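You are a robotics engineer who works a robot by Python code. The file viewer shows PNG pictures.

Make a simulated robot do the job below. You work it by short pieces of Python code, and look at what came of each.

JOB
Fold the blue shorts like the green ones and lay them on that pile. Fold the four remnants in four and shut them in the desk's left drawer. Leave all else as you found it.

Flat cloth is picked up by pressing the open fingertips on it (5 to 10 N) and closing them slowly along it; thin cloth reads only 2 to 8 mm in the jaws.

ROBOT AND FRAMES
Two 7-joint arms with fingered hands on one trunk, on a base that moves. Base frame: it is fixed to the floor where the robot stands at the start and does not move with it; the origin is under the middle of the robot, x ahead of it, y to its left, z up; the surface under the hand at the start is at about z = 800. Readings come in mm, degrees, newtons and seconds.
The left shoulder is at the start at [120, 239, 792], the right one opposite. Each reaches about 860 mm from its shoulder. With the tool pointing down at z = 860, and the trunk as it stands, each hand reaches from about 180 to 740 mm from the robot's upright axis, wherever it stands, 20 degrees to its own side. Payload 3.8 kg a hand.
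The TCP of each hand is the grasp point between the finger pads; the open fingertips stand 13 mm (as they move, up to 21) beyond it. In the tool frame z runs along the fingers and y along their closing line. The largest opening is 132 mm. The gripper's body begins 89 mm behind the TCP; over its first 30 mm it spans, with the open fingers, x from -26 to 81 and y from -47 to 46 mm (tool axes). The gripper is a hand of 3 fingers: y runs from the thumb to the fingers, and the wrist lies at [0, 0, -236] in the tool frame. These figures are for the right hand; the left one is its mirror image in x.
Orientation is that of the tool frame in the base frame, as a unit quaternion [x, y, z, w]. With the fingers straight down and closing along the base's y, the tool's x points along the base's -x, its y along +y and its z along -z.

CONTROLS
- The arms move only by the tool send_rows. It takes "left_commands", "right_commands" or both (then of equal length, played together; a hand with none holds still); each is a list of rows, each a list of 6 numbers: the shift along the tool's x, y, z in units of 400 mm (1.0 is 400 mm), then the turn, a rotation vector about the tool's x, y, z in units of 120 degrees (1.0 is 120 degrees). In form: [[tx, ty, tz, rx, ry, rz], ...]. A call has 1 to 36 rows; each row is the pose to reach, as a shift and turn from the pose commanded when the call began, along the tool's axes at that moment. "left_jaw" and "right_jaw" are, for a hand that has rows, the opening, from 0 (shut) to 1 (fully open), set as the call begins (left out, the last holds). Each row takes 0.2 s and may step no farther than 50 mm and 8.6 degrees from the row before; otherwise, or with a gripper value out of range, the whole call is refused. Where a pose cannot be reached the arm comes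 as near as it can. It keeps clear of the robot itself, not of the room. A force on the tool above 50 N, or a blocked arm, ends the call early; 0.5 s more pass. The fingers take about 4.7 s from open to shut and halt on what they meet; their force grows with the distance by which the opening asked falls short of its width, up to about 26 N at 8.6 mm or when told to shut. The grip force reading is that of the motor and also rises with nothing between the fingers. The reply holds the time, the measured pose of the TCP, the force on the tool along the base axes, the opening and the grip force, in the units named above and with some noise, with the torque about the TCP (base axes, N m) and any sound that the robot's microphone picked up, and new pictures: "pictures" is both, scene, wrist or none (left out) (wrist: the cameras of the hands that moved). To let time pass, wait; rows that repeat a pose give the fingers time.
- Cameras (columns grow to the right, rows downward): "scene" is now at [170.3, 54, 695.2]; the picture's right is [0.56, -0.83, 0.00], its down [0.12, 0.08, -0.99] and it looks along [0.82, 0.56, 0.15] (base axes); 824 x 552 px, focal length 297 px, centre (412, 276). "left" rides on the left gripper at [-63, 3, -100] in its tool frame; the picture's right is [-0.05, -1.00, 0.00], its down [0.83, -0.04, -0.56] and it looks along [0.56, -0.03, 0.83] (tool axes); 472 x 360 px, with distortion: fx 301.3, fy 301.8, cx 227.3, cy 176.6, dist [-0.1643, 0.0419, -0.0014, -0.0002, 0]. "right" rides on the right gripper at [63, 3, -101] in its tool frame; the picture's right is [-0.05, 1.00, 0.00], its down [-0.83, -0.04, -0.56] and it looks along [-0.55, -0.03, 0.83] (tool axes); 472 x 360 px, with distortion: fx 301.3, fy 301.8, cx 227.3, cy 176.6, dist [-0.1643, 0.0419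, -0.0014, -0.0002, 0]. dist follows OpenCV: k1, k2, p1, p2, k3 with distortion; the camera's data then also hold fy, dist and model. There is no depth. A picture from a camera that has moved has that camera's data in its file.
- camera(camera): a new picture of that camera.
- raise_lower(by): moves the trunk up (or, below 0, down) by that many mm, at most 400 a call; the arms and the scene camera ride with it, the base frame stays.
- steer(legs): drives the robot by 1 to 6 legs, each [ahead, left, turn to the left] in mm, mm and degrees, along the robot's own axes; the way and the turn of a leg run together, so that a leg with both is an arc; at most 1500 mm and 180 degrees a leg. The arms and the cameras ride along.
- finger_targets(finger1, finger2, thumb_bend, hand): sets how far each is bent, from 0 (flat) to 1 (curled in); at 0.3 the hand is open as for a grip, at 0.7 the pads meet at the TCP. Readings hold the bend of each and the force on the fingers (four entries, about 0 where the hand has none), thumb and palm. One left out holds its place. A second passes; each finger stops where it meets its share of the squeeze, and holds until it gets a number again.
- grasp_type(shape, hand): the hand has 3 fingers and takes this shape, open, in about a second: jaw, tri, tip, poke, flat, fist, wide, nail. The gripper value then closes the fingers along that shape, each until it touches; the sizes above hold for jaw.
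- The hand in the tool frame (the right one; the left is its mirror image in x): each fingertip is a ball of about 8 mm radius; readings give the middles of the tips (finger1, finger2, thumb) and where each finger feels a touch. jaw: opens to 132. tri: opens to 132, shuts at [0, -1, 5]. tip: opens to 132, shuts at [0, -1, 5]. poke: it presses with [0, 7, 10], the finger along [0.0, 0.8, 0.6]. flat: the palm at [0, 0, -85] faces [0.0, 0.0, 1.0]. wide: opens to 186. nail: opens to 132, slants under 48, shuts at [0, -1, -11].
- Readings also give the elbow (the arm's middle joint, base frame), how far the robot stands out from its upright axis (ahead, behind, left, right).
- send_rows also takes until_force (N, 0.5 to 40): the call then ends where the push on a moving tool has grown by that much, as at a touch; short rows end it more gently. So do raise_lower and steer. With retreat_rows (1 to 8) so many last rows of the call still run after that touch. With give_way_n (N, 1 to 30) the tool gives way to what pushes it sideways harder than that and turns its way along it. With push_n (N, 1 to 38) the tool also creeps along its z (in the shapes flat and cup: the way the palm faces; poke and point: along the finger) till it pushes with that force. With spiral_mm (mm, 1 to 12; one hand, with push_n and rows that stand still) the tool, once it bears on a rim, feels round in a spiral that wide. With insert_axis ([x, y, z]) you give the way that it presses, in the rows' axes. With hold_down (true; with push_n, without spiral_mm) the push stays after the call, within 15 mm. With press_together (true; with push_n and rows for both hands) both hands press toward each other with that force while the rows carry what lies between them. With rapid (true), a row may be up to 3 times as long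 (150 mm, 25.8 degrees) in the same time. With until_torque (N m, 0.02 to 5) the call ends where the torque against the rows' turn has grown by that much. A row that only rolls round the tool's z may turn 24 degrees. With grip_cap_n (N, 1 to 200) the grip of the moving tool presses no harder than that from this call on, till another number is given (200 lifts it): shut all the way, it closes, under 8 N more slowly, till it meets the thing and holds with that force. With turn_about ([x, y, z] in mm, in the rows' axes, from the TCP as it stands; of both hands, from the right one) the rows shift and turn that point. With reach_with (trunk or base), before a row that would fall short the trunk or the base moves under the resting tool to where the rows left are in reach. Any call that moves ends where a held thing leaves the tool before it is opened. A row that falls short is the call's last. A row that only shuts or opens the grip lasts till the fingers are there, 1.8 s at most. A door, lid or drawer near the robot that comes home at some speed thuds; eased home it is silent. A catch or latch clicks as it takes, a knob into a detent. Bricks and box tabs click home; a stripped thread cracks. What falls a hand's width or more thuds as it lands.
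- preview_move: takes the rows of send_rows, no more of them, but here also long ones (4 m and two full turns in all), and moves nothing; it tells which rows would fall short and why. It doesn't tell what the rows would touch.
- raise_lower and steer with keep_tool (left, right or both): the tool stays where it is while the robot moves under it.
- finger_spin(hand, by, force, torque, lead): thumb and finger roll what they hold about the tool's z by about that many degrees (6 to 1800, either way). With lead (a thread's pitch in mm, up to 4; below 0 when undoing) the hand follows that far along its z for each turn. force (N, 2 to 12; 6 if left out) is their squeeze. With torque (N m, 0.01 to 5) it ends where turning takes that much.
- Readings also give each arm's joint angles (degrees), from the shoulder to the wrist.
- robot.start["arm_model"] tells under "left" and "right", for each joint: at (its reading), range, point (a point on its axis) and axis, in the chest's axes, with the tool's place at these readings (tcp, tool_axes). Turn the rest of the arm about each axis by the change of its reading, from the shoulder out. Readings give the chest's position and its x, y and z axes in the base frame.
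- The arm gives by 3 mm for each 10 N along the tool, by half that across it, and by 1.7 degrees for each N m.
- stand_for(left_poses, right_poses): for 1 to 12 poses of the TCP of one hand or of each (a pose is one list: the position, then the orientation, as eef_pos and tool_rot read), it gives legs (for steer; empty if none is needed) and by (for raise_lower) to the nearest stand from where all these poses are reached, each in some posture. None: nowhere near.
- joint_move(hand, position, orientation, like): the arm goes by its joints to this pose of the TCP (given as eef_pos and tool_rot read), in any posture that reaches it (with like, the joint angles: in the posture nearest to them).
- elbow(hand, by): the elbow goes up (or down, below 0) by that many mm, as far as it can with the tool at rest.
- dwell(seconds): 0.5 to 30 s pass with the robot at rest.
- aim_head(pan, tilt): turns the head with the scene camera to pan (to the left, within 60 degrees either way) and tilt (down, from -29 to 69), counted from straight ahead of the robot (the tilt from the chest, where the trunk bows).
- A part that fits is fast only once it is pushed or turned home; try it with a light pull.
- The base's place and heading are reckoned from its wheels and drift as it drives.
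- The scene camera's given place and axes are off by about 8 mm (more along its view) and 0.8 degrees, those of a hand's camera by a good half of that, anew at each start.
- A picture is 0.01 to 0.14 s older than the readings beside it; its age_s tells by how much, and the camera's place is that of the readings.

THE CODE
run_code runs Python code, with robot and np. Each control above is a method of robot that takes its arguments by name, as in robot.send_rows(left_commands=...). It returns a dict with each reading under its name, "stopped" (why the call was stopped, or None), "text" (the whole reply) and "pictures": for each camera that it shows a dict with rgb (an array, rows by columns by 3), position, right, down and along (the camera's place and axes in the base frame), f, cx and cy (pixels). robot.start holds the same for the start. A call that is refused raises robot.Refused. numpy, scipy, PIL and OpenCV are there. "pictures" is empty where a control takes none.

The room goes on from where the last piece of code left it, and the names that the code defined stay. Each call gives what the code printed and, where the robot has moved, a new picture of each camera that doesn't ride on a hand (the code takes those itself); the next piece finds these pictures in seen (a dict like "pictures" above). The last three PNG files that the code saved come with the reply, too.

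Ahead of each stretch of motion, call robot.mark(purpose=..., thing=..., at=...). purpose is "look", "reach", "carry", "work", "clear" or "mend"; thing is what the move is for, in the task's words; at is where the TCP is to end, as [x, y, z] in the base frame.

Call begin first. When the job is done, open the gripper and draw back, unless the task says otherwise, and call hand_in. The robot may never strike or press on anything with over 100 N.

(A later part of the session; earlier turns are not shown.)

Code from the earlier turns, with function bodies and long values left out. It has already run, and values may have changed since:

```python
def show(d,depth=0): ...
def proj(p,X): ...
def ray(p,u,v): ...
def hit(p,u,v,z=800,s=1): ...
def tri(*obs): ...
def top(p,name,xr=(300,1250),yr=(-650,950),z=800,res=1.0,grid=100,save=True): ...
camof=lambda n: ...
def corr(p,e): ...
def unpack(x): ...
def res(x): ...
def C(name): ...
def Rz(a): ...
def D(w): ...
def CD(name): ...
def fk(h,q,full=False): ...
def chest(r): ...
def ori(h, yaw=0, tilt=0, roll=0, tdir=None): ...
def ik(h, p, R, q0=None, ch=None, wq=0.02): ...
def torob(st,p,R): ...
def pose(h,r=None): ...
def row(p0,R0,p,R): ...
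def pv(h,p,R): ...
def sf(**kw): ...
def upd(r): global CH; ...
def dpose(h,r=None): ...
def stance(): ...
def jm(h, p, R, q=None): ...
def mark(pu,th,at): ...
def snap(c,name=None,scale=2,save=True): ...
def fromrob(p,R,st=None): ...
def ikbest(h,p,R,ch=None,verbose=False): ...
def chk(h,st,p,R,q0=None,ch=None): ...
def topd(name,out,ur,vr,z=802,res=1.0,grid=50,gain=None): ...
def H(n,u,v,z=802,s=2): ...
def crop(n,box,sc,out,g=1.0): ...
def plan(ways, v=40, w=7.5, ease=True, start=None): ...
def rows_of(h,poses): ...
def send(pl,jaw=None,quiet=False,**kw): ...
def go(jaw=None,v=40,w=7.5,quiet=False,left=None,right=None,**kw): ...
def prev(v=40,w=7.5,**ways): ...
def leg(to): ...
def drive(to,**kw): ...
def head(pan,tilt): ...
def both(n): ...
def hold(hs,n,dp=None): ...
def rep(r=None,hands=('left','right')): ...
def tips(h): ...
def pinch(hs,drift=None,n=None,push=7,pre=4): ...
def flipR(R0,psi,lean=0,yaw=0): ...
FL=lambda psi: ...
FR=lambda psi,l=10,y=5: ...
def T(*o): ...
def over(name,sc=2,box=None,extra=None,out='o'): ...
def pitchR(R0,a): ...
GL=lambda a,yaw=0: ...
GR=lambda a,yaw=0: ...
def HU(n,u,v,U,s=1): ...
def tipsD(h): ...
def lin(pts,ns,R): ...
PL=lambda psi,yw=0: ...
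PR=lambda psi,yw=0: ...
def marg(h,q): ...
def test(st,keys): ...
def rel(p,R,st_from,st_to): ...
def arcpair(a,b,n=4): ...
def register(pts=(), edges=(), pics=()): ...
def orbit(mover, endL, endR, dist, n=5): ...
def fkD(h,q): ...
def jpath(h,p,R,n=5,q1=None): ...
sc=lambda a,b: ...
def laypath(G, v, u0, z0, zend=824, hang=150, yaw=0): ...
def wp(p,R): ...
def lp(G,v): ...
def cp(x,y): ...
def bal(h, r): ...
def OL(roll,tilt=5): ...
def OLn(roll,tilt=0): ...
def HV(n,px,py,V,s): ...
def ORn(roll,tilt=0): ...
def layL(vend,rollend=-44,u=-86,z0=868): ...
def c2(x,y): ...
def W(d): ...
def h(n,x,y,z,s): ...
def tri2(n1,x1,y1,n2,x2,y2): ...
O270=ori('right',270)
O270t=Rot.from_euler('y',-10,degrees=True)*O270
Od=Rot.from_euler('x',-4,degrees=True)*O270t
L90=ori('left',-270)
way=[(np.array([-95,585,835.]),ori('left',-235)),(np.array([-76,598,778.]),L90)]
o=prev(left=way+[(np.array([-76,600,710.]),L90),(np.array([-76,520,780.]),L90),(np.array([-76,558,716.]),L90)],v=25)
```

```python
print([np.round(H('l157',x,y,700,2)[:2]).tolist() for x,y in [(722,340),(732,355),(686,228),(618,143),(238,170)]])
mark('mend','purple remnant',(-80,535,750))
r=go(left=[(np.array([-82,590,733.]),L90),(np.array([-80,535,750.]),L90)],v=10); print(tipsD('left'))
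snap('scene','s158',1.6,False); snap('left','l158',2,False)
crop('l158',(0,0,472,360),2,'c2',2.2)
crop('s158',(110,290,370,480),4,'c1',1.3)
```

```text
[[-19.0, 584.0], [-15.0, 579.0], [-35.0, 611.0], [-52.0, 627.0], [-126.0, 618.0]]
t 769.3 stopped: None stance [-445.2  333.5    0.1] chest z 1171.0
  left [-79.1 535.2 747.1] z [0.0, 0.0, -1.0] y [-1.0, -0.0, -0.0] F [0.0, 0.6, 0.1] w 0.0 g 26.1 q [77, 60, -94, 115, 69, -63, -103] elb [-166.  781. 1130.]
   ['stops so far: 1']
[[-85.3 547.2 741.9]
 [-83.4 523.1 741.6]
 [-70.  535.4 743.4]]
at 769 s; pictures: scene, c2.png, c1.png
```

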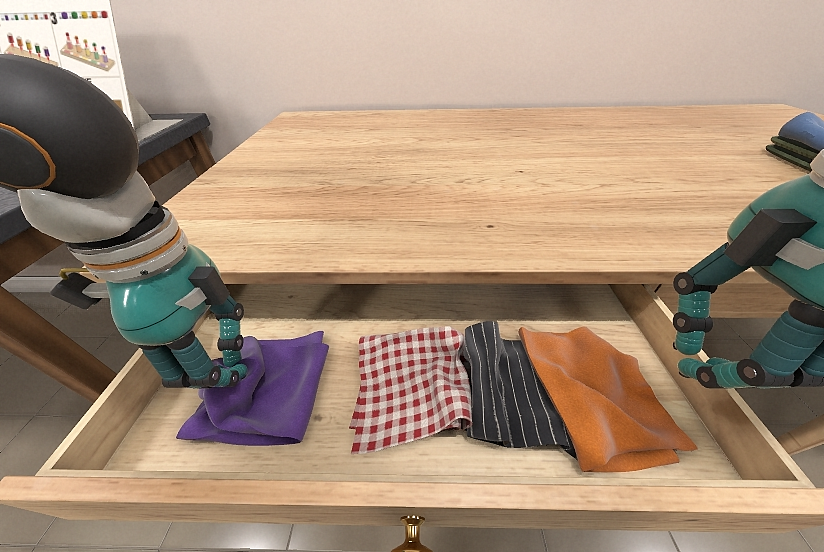

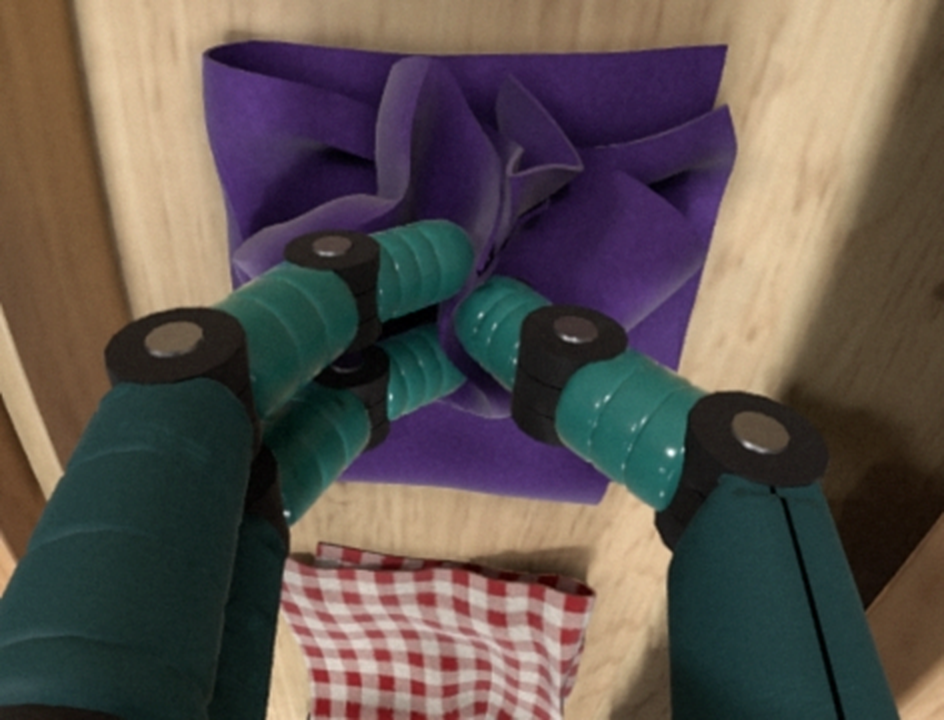

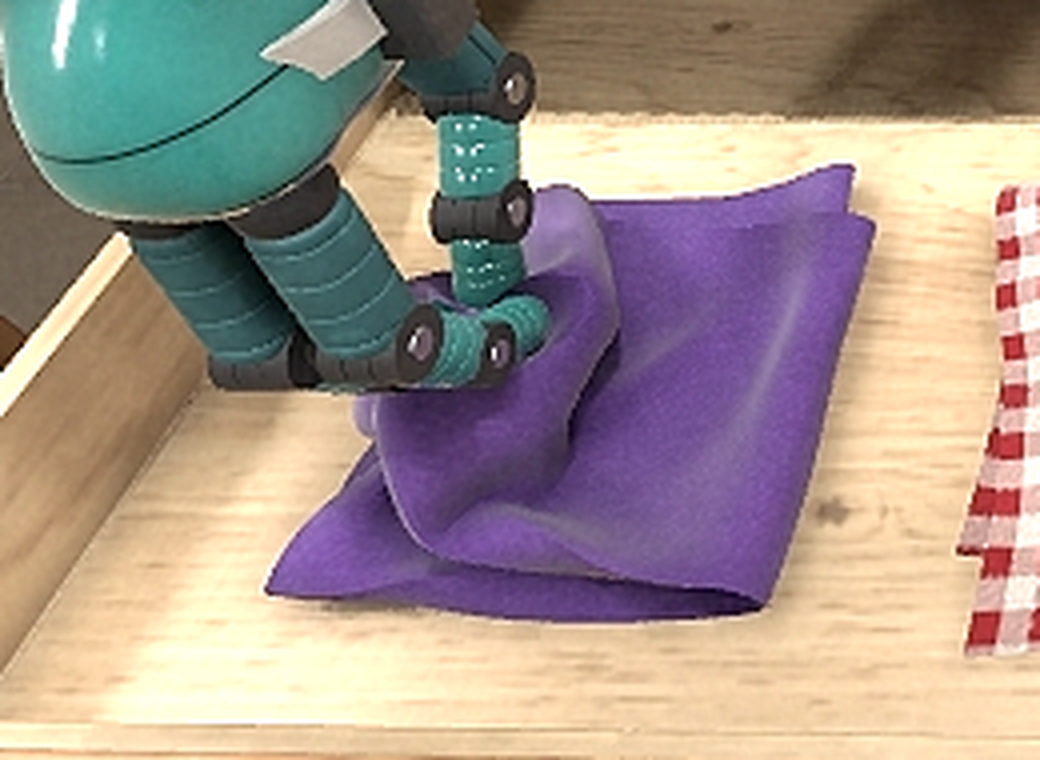

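```python
print(tri2('s158',110+362/4,290+425/4,'l158',410/2,60/2))
print([np.round(H('l158',x,y,702,2)[:2]).tolist() for x,y in [(205,50),(727,45),(730,108),(515,75),(410,60),(240,262),(600,503)]])
crop('l158',(90,10,390,230),3.6,'c2',2.6)
```

```text
(array([-96., 577., 712.]), 5.4)
[[-141.0, 574.0], [-18.0, 583.0], [-13.0, 568.0], [-67.0, 571.0], [-92.0, 573.0], [-138.0, 519.0], [-20.0, 429.0]]
at 769 s; pictures: c2.png
```

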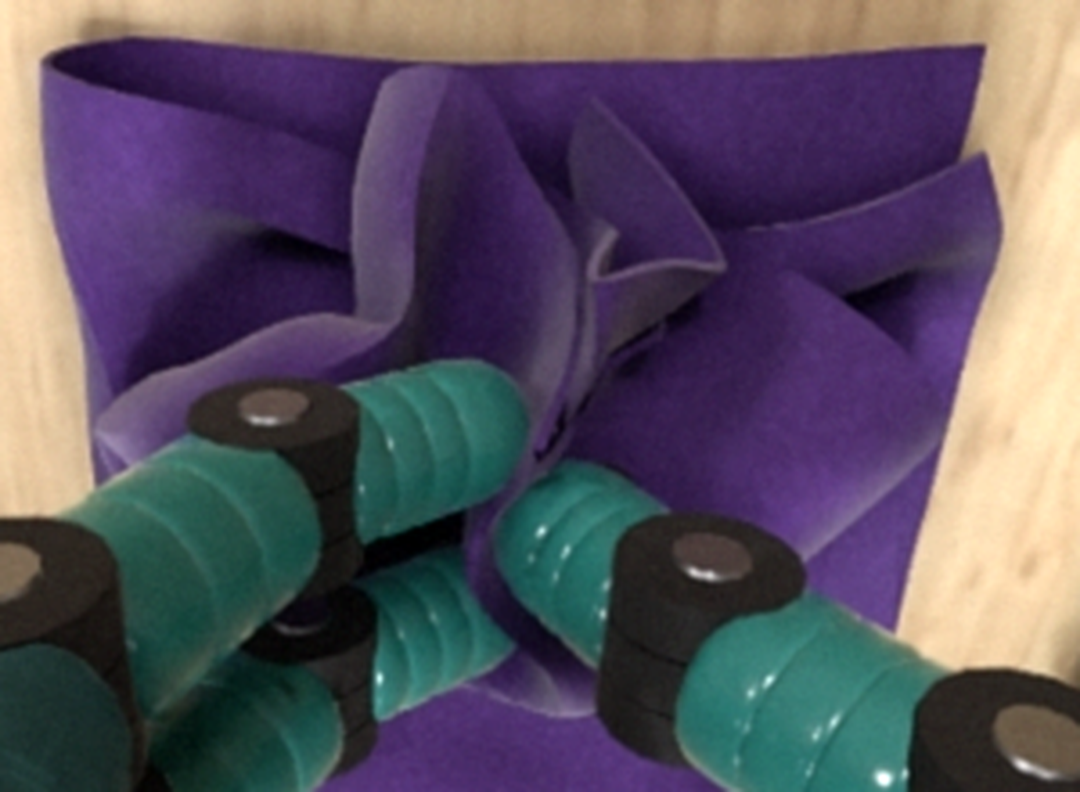

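```python
way=[(np.array([-80,490,805.]),L90),(np.array([-80,440,856.]),L90),(np.array([-80,400,848.]),L90),(np.array([-80,402,832.]),L90)]
o=prev(left=way+[(np.array([-80,450,828.]),L90),(np.array([-80,540,762.]),L90)],v=16)
if 'every row' in o['text'][:60]:
    mark('mend','purple remnant',(-80,402,832))
    r=go(left=way,v=16)
    snap('scene','s159',1.6,False); snap('left','l159',2,False)
    crop('l159',(0,0,472,360),2,'c2',2.2)
    crop('s159',(130,230,430,480),3.6,'c1',1.3)
```

```text
24 rows: ['every row is in reach']
t 772.5 stopped: None stance [-445.2  333.5    0.1] chest z 1171.1
  left [-80.9 401.5 832. ] z [-0.0, 0.0, -1.0] y [-1.0, 0.0, 0.0] F [0.1, 0.8, 0.1] w 0.0 g 26.1 q [89, 44, -88, 115, 79, -75, -90] elb [-106.  687. 1153.]
   ['stops so far: 1']
at 773 s; pictures: scene, c2.png, c1.png
```

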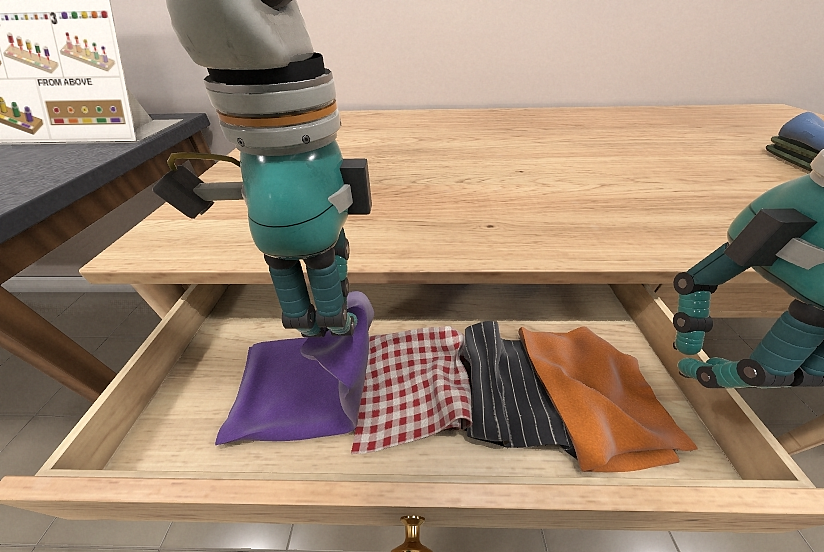

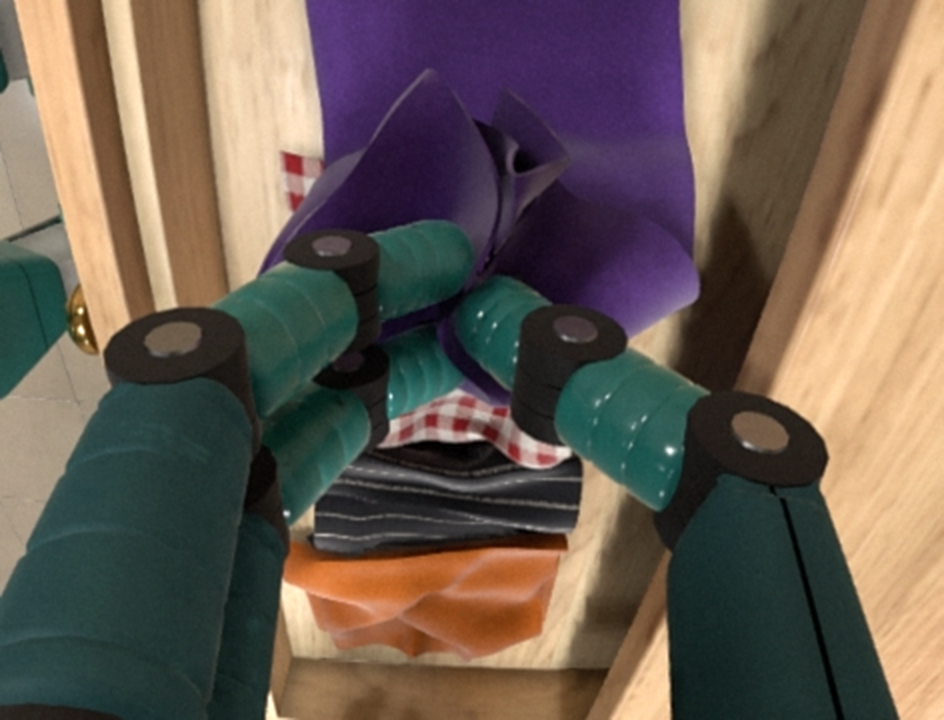

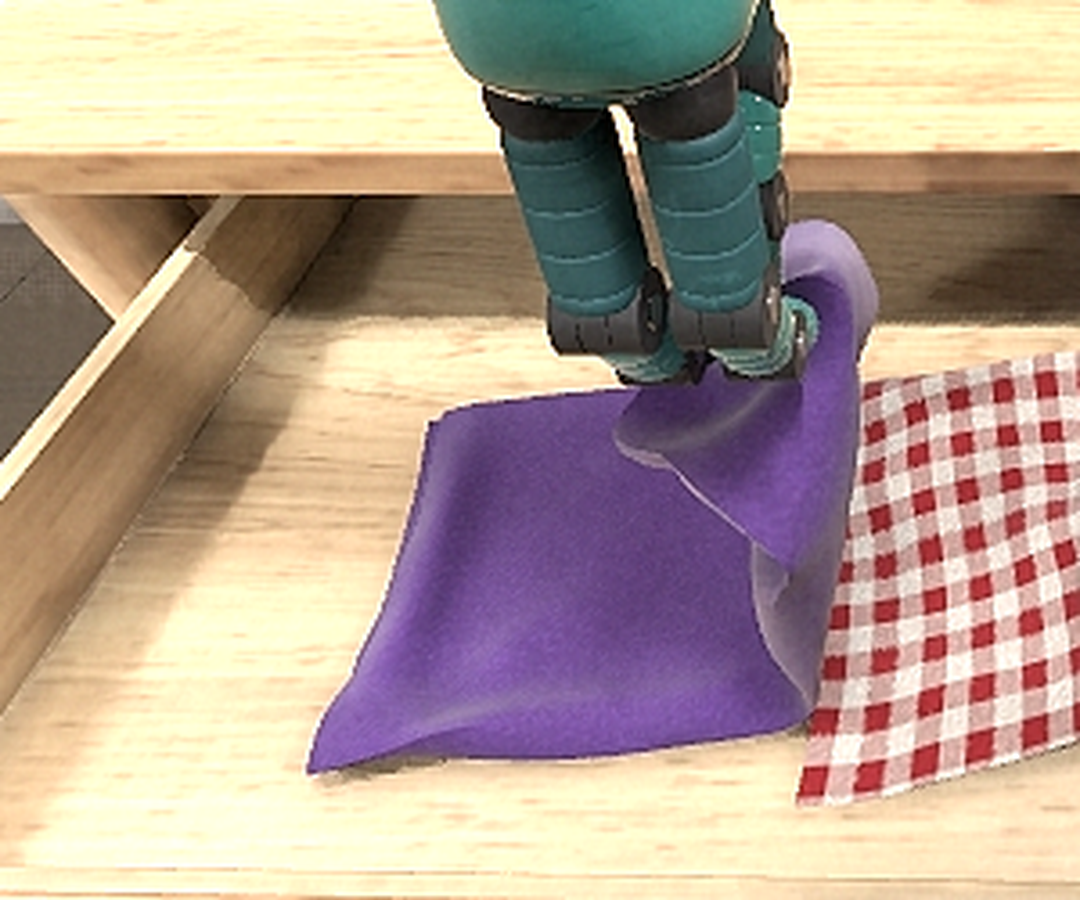

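```python
for nm,(x,y) in dict(nearend=(310,772),farend=(430,422),foldnear=(810,722),mid=(385,590)).items():
    print(nm,np.round(H('s159',130+x/3.6,230+y/3.6,702,1)))
print('before',np.round(H('s158',110+266/4,290+594/4,702,1)),np.round(H('s158',110+762/4,290+605/4,702,1)))
```

```text
nearend [-147.  544.  702.]
farend [-29. 558. 702.]
foldnear [-134.  402.  702.]
mid [-93. 546. 702.]
before [-141.  589.  702.] [-144.  457.  702.]
at 773 s; pictures: none, as the robot has not moved
```

```python
way=[(np.array([-82,428,815.]),L90),(np.array([-82,468,786.]),L90),(np.array([-82,498,762.]),L90),(np.array([-82,514,748.]),L90)]
mark('mend','purple remnant',(-82,514,748))
r=go(left=way,v=12)
snap('scene','s160',1.6,False); snap('left','l160',2,False)
crop('l160',(0,0,472,360),2,'c2',2.2)
crop('s160',(130,260,430,480),3.6,'c1',1.3)
```

```text
t 775.7 stopped: None stance [-445.2  333.5    0.1] chest z 1171.3
  left [-81.4 514.9 748.2] z [0.0, 0.0, -1.0] y [-1.0, 0.0, -0.0] F [0.2, 0.5, 0.5] w 0.0 g 26.2 q [78, 57, -95, 115, 68, -64, -100] elb [-154.  767. 1128.]
   ['stops so far: 1']
at 776 s; pictures: scene, c2.png, c1.png
```

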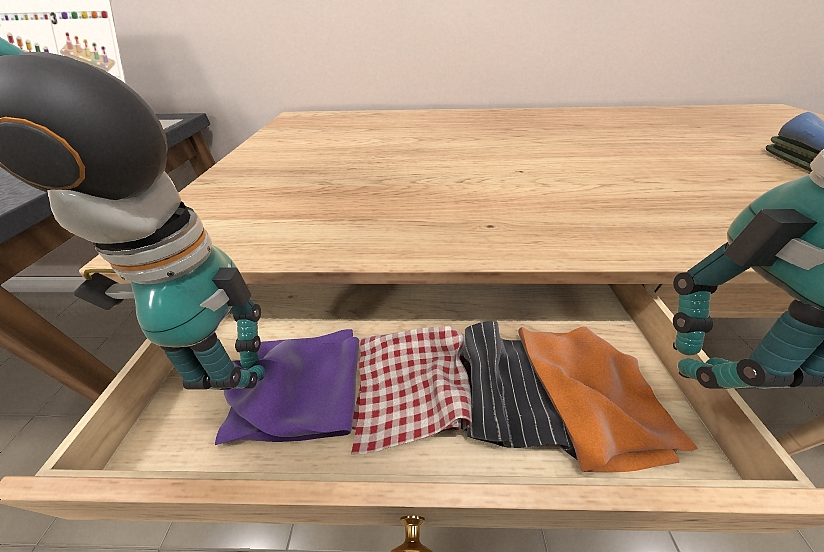

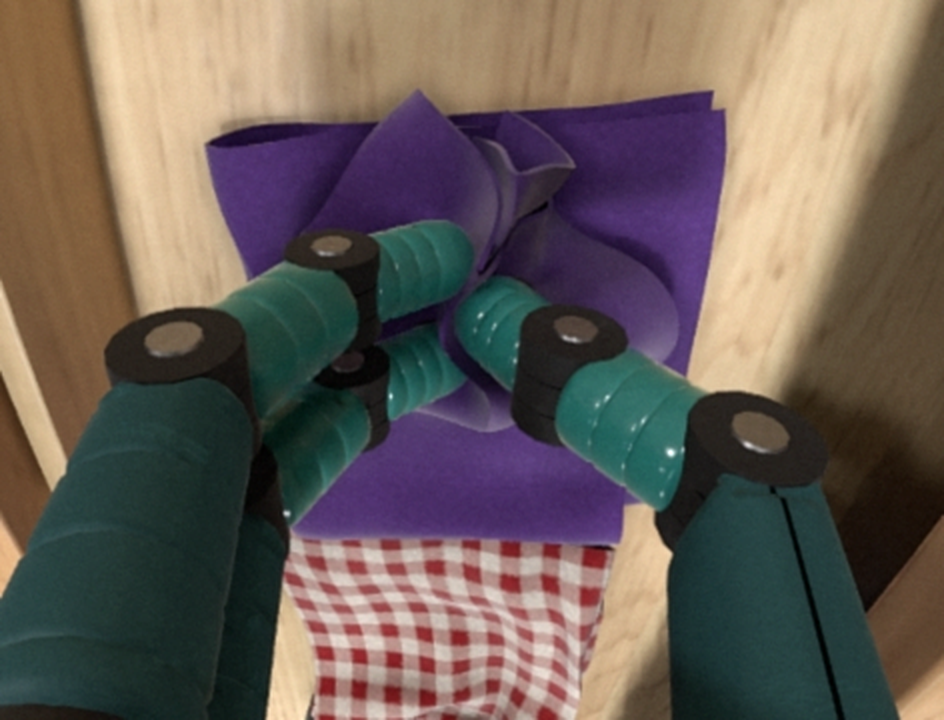

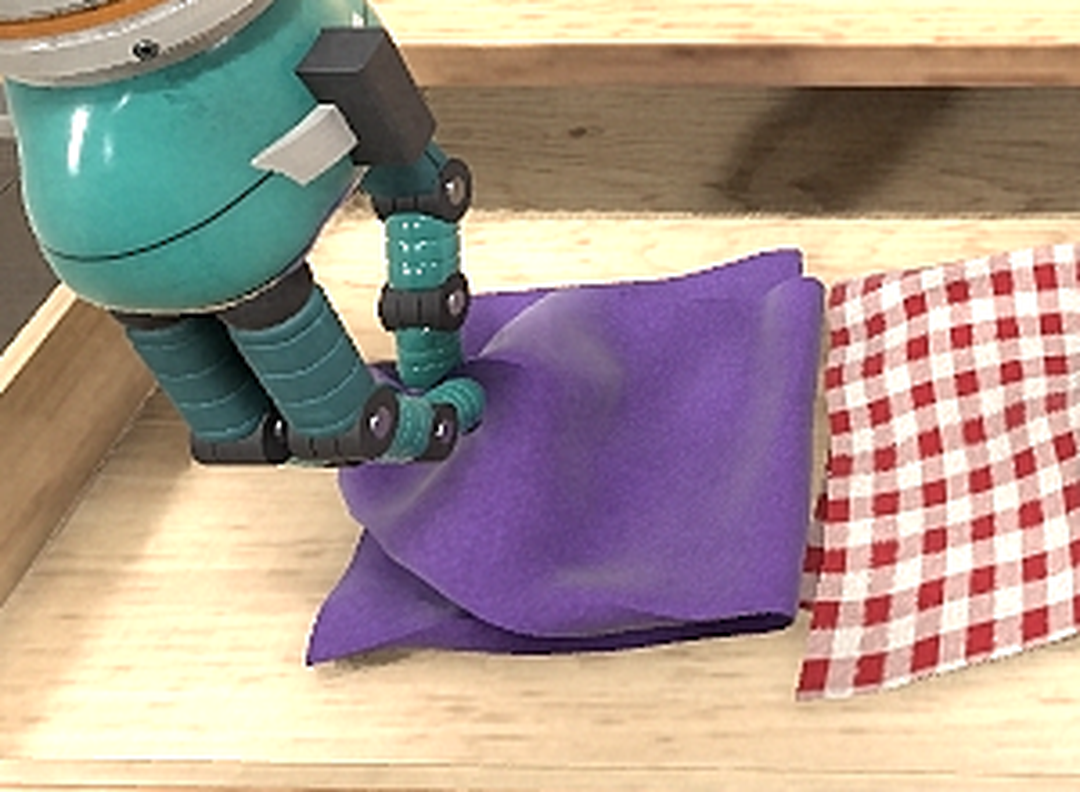

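```python
mark('mend','purple remnant',(-82,524,718))
r=go(left=[(np.array([-82,518,732.]),L90),(np.array([-82,524,718.]),L90)],v=6)
snap('scene','s161',1.6,False); snap('left','l161',2,False)
crop('l161',(0,0,472,360),2,'c2',2.2)
crop('s161',(130,260,430,480),3.6,'c1',1.3)
```

```text
t 777.4 stopped: None stance [-445.2  333.5    0.1] chest z 1171.3
  left [-82.7 522.6 718.9] z [0.0, -0.0, -1.0] y [-1.0, -0.0, -0.0] F [-0.4, 0.1, 4.1] w 0.0 g 26.3 q [75, 56, -96, 112, 66, -61, -101] elb [-158.  767. 1111.]
   ['stops so far: 1']
at 777 s; pictures: scene, c2.png, c1.png
```

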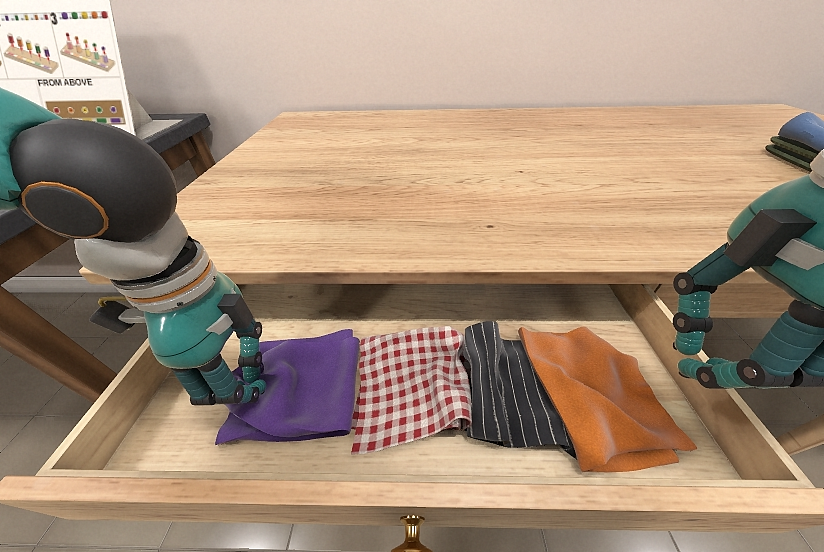

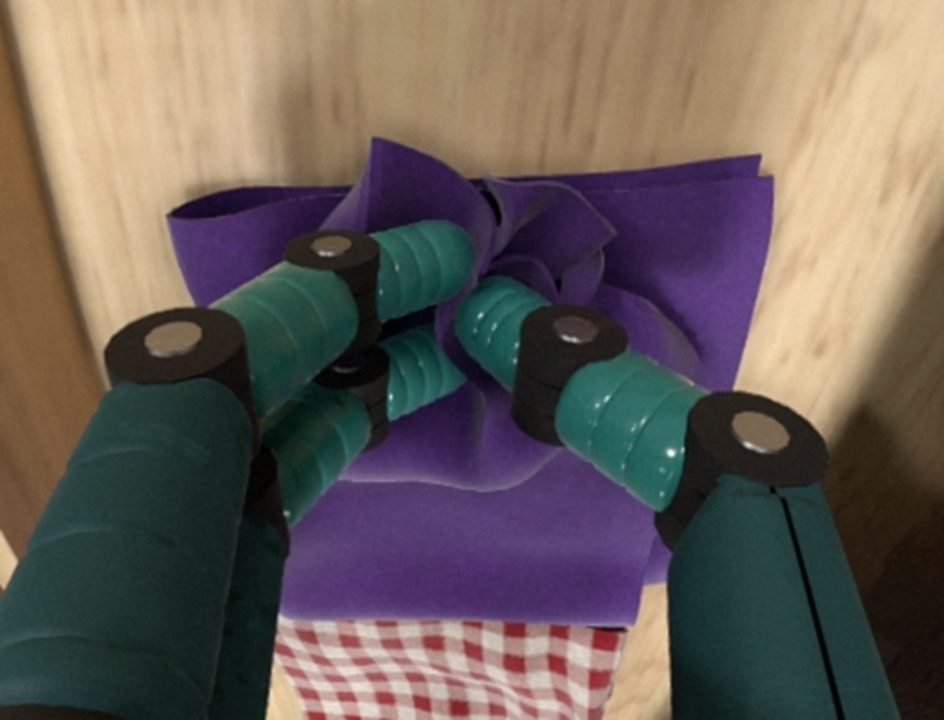

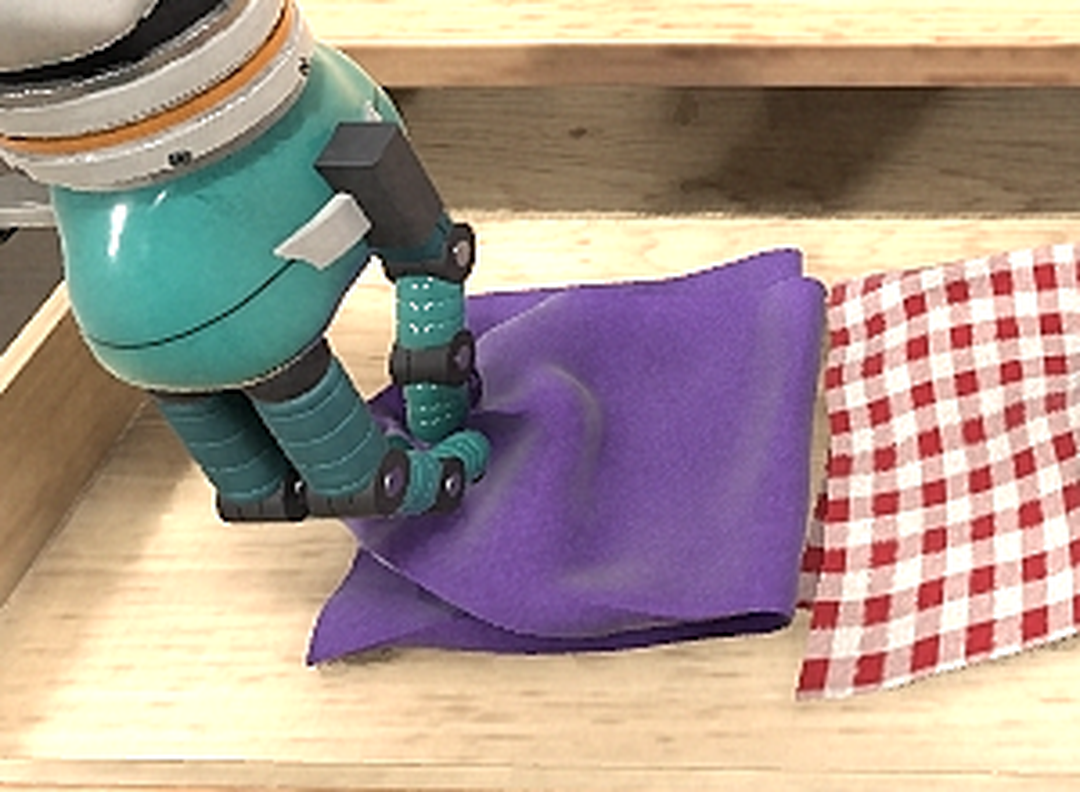

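```python
r=send(hold(['left'],11),jaw=dict(left=58),push_n=3.5); print(tipsD('left'))
snap('scene','s162',1.6,False); snap('left','l162',2,False)
crop('l162',(0,0,472,360),2,'c2',2.2)
crop('s162',(130,260,430,480),3.6,'c1',1.3)
```

```text
t 780.4 stopped: None stance [-445.2  333.5    0.1] chest z 1171.3
  left [-82.  523.8 714.3] z [0.0, -0.0, -1.0] y [-1.0, -0.0, -0.0] F [0.4, 0.8, 2.7] w 58.1 g 0.0 q [74, 56, -96, 111, 65, -60, -101] elb [-159.  767. 1108.]
   ['stops so far: 1']
[[-118.5  536.1  708.6]
 [-118.1  511.7  709.6]
 [ -43.9  523.3  710.5]]
at 780 s; pictures: scene, c2.png, c1.png
```

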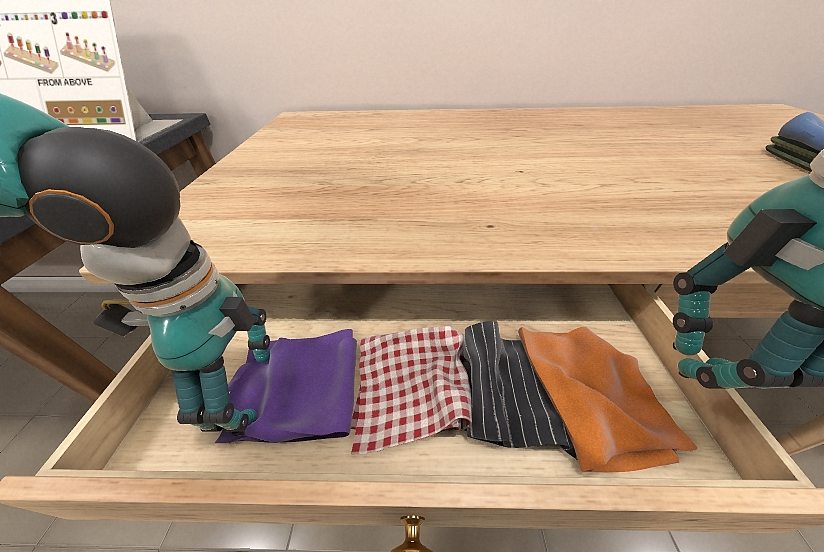

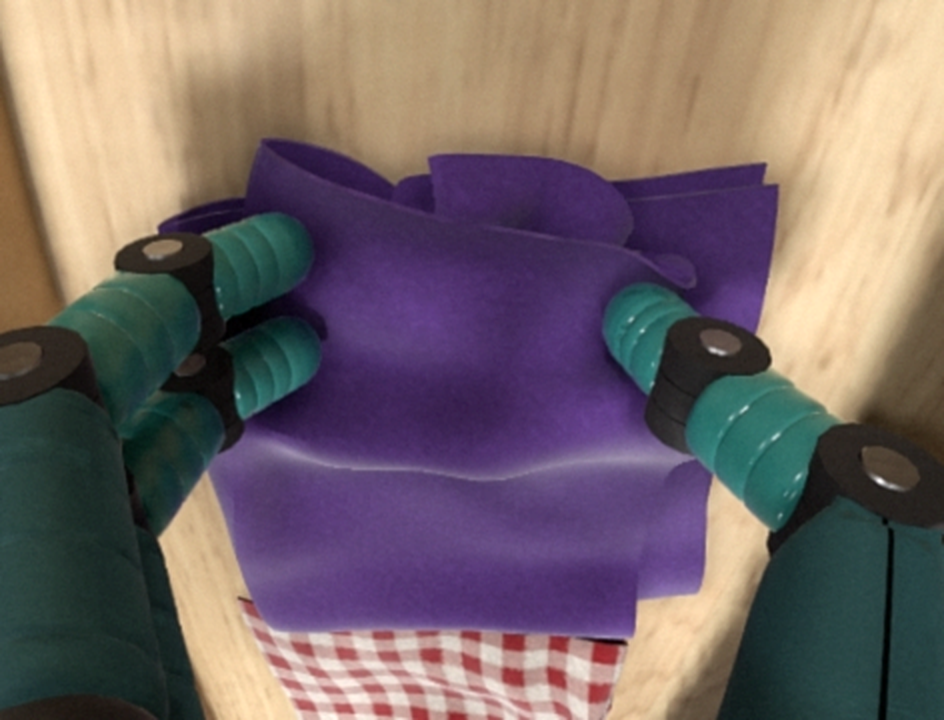

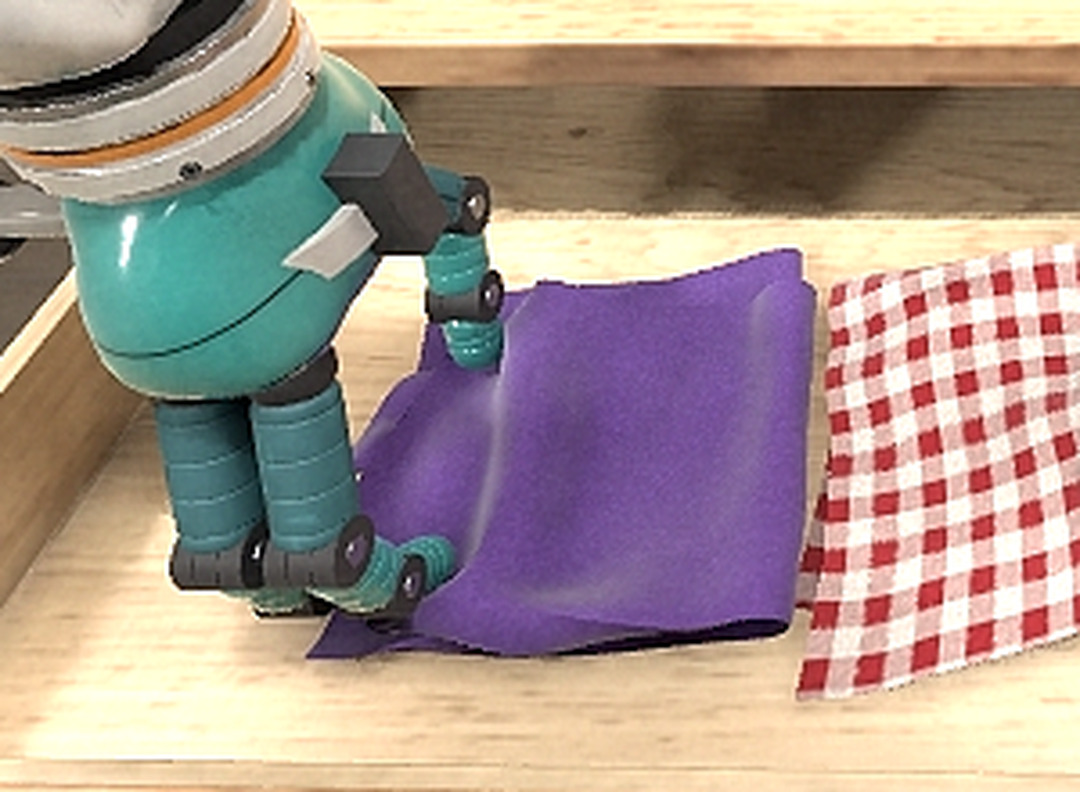

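```python
r=send(hold(['left'],9,dict(left=[3,0,0])),jaw=dict(left=96),push_n=3.5); print(tipsD('left'))
snap('scene','s163',1.6,False); snap('left','l163',2,False)
crop('l163',(0,0,472,360),2,'c2',2.2)
crop('s163',(130,260,430,480),3.6,'c1',1.3)
```

```text
t 782.9 stopped: None stance [-445.2  333.5    0.1] chest z 1171.3
  left [-80.  523.4 711.3] z [-0.0, -0.0, -1.0] y [-1.0, -0.0, 0.0] F [-0.6, 0.9, 2.4] w 62.9 g 1.0 q [74, 55, -96, 110, 66, -60, -102] elb [-158.  765. 1106.]
   ['stops so far: 1']
[[-116.1  535.4  706.9]
 [-118.8  511.4  706.1]
 [ -38.   522.5  707.3]]
at 783 s; pictures: scene, c2.png, c1.png
```

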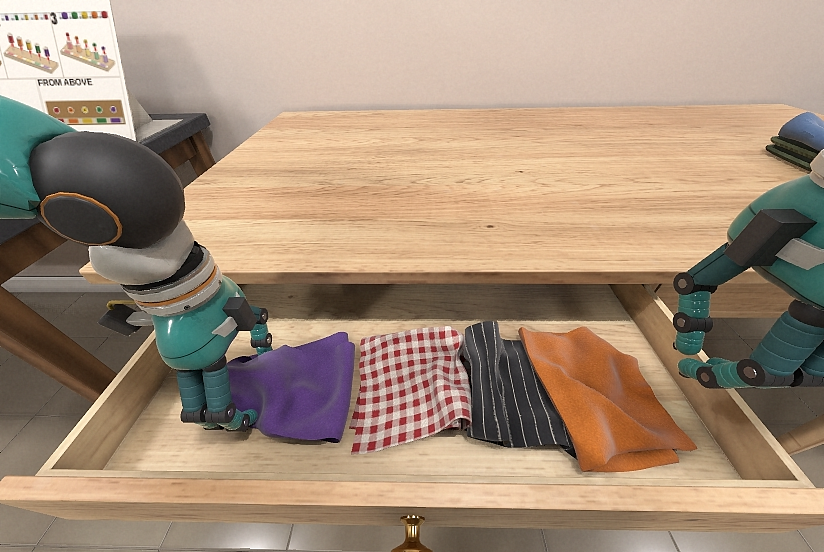

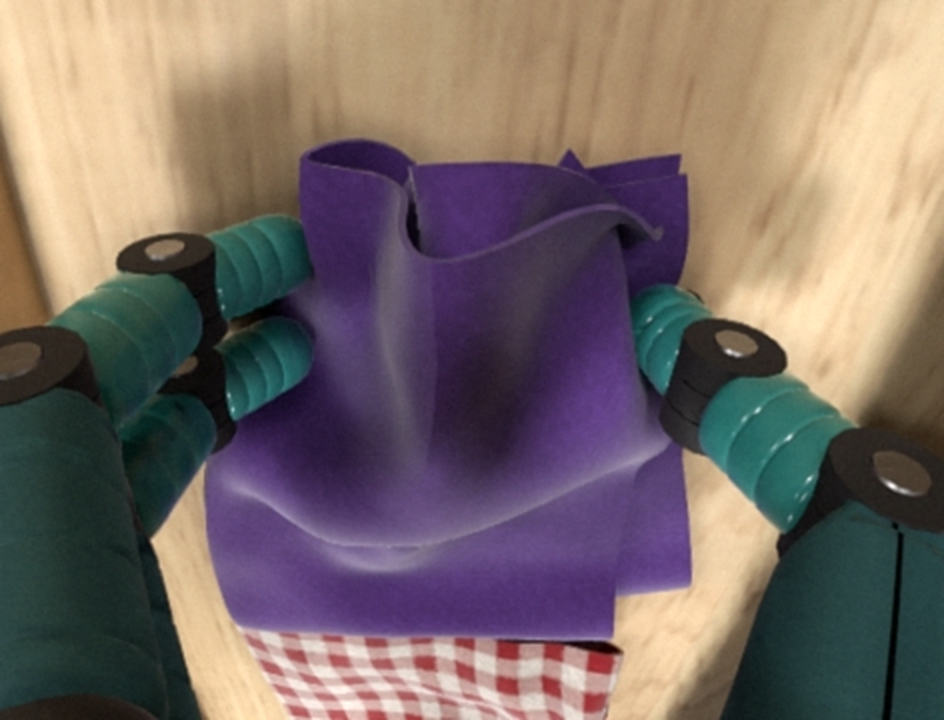

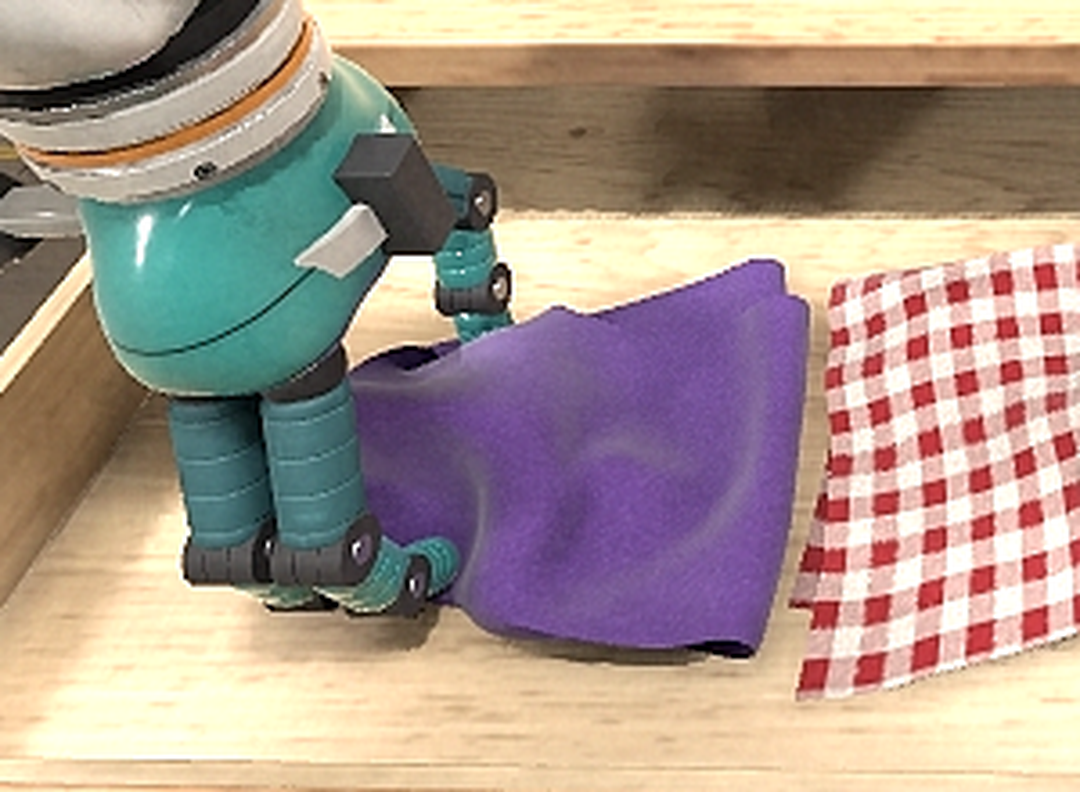

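```python
p=dpose('left')[0]
r=send({'left':lin([p,p+[0,0,3.5],p+[0,0,3.5]],[4,3],L90)}); print(tipsD('left'))
snap('scene','s164',1.6,False); snap('left','l164',2,False)
crop('l164',(0,0,472,360),2,'c2',2.2)
crop('s164',(130,260,430,480),3.6,'c1',1.3)
```

```text
t 784.5 stopped: None stance [-445.2  333.5    0.1] chest z 1171.3
  left [-79.2 523.6 714.1] z [0.0, -0.0, -1.0] y [-1.0, -0.0, -0.0] F [0.2, 0.8, 0.0] w 61.5 g 0.5 q [74, 56, -96, 110, 66, -60, -102] elb [-158.  766. 1108.]
   ['stops so far: 1']
[[-115.4  535.7  709.7]
 [-116.7  512.4  709.3]
 [ -37.2  522.7  710.1]]
at 785 s; pictures: scene, c2.png, c1.png
```

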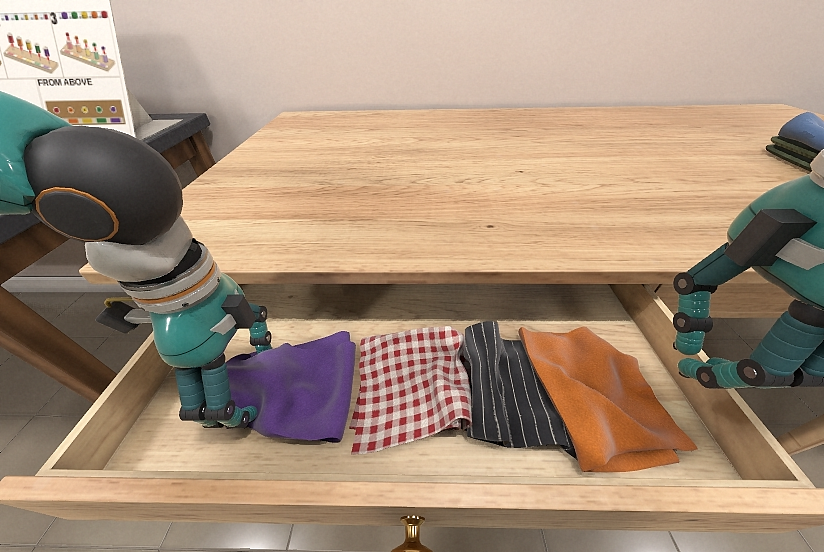

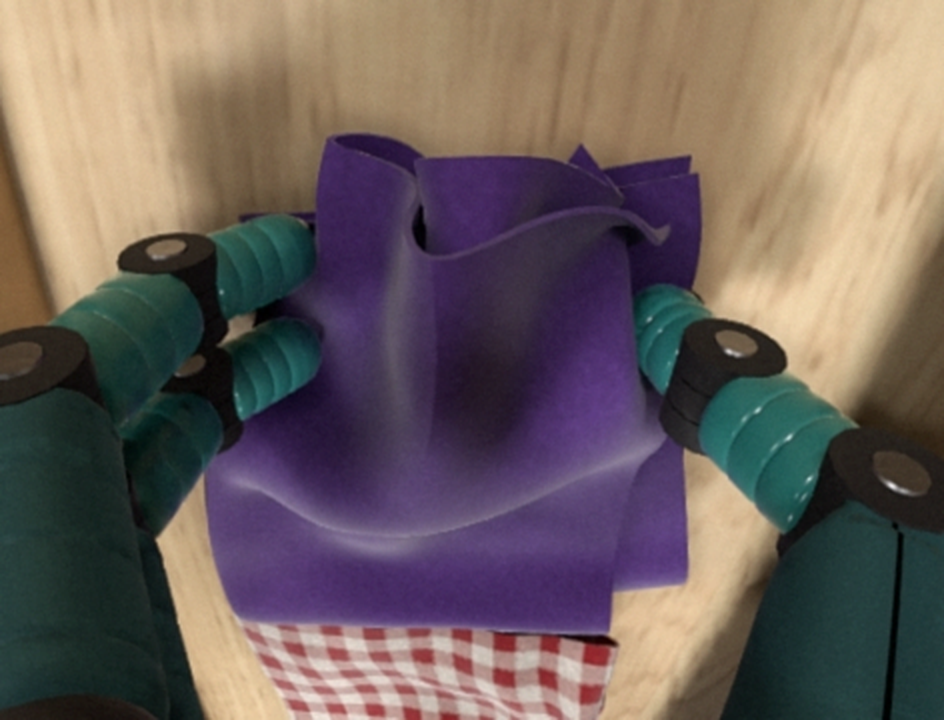

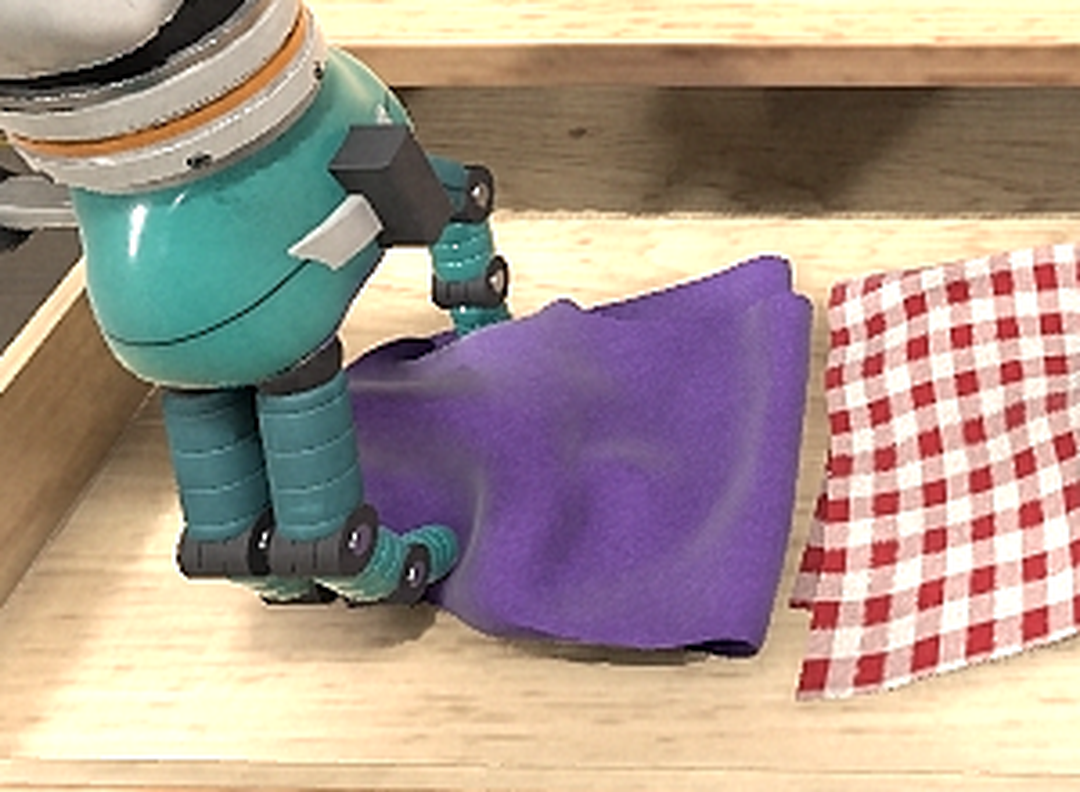

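```python
r=send(hold(['left'],9,dict(left=[0,0,-1.5])),jaw=dict(left=106)); print(tipsD('left'))
snap('scene','s165',1.6,False); snap('left','l165',2,False)
crop('l165',(0,0,472,360),2,'c2',2.2)
crop('s165',(130,260,430,480),3.6,'c1',1.3)
```

```text
t 787.3 stopped: None stance [-445.2  333.5    0.1] chest z 1171.3
  left [-79.1 523.6 713. ] z [0.0, -0.0, -1.0] y [-1.0, -0.0, -0.0] F [0.2, 0.5, 0.0] w 104.0 g 0.0 q [74, 56, -96, 110, 66, -60, -102] elb [-158.  765. 1107.]
   ['stops so far: 1']
[[-139.9  536.4  707.9]
 [-140.2  512.5  708.2]
 [ -17.   523.4  709.2]]
at 787 s; pictures: scene, c2.png, c1.png
```

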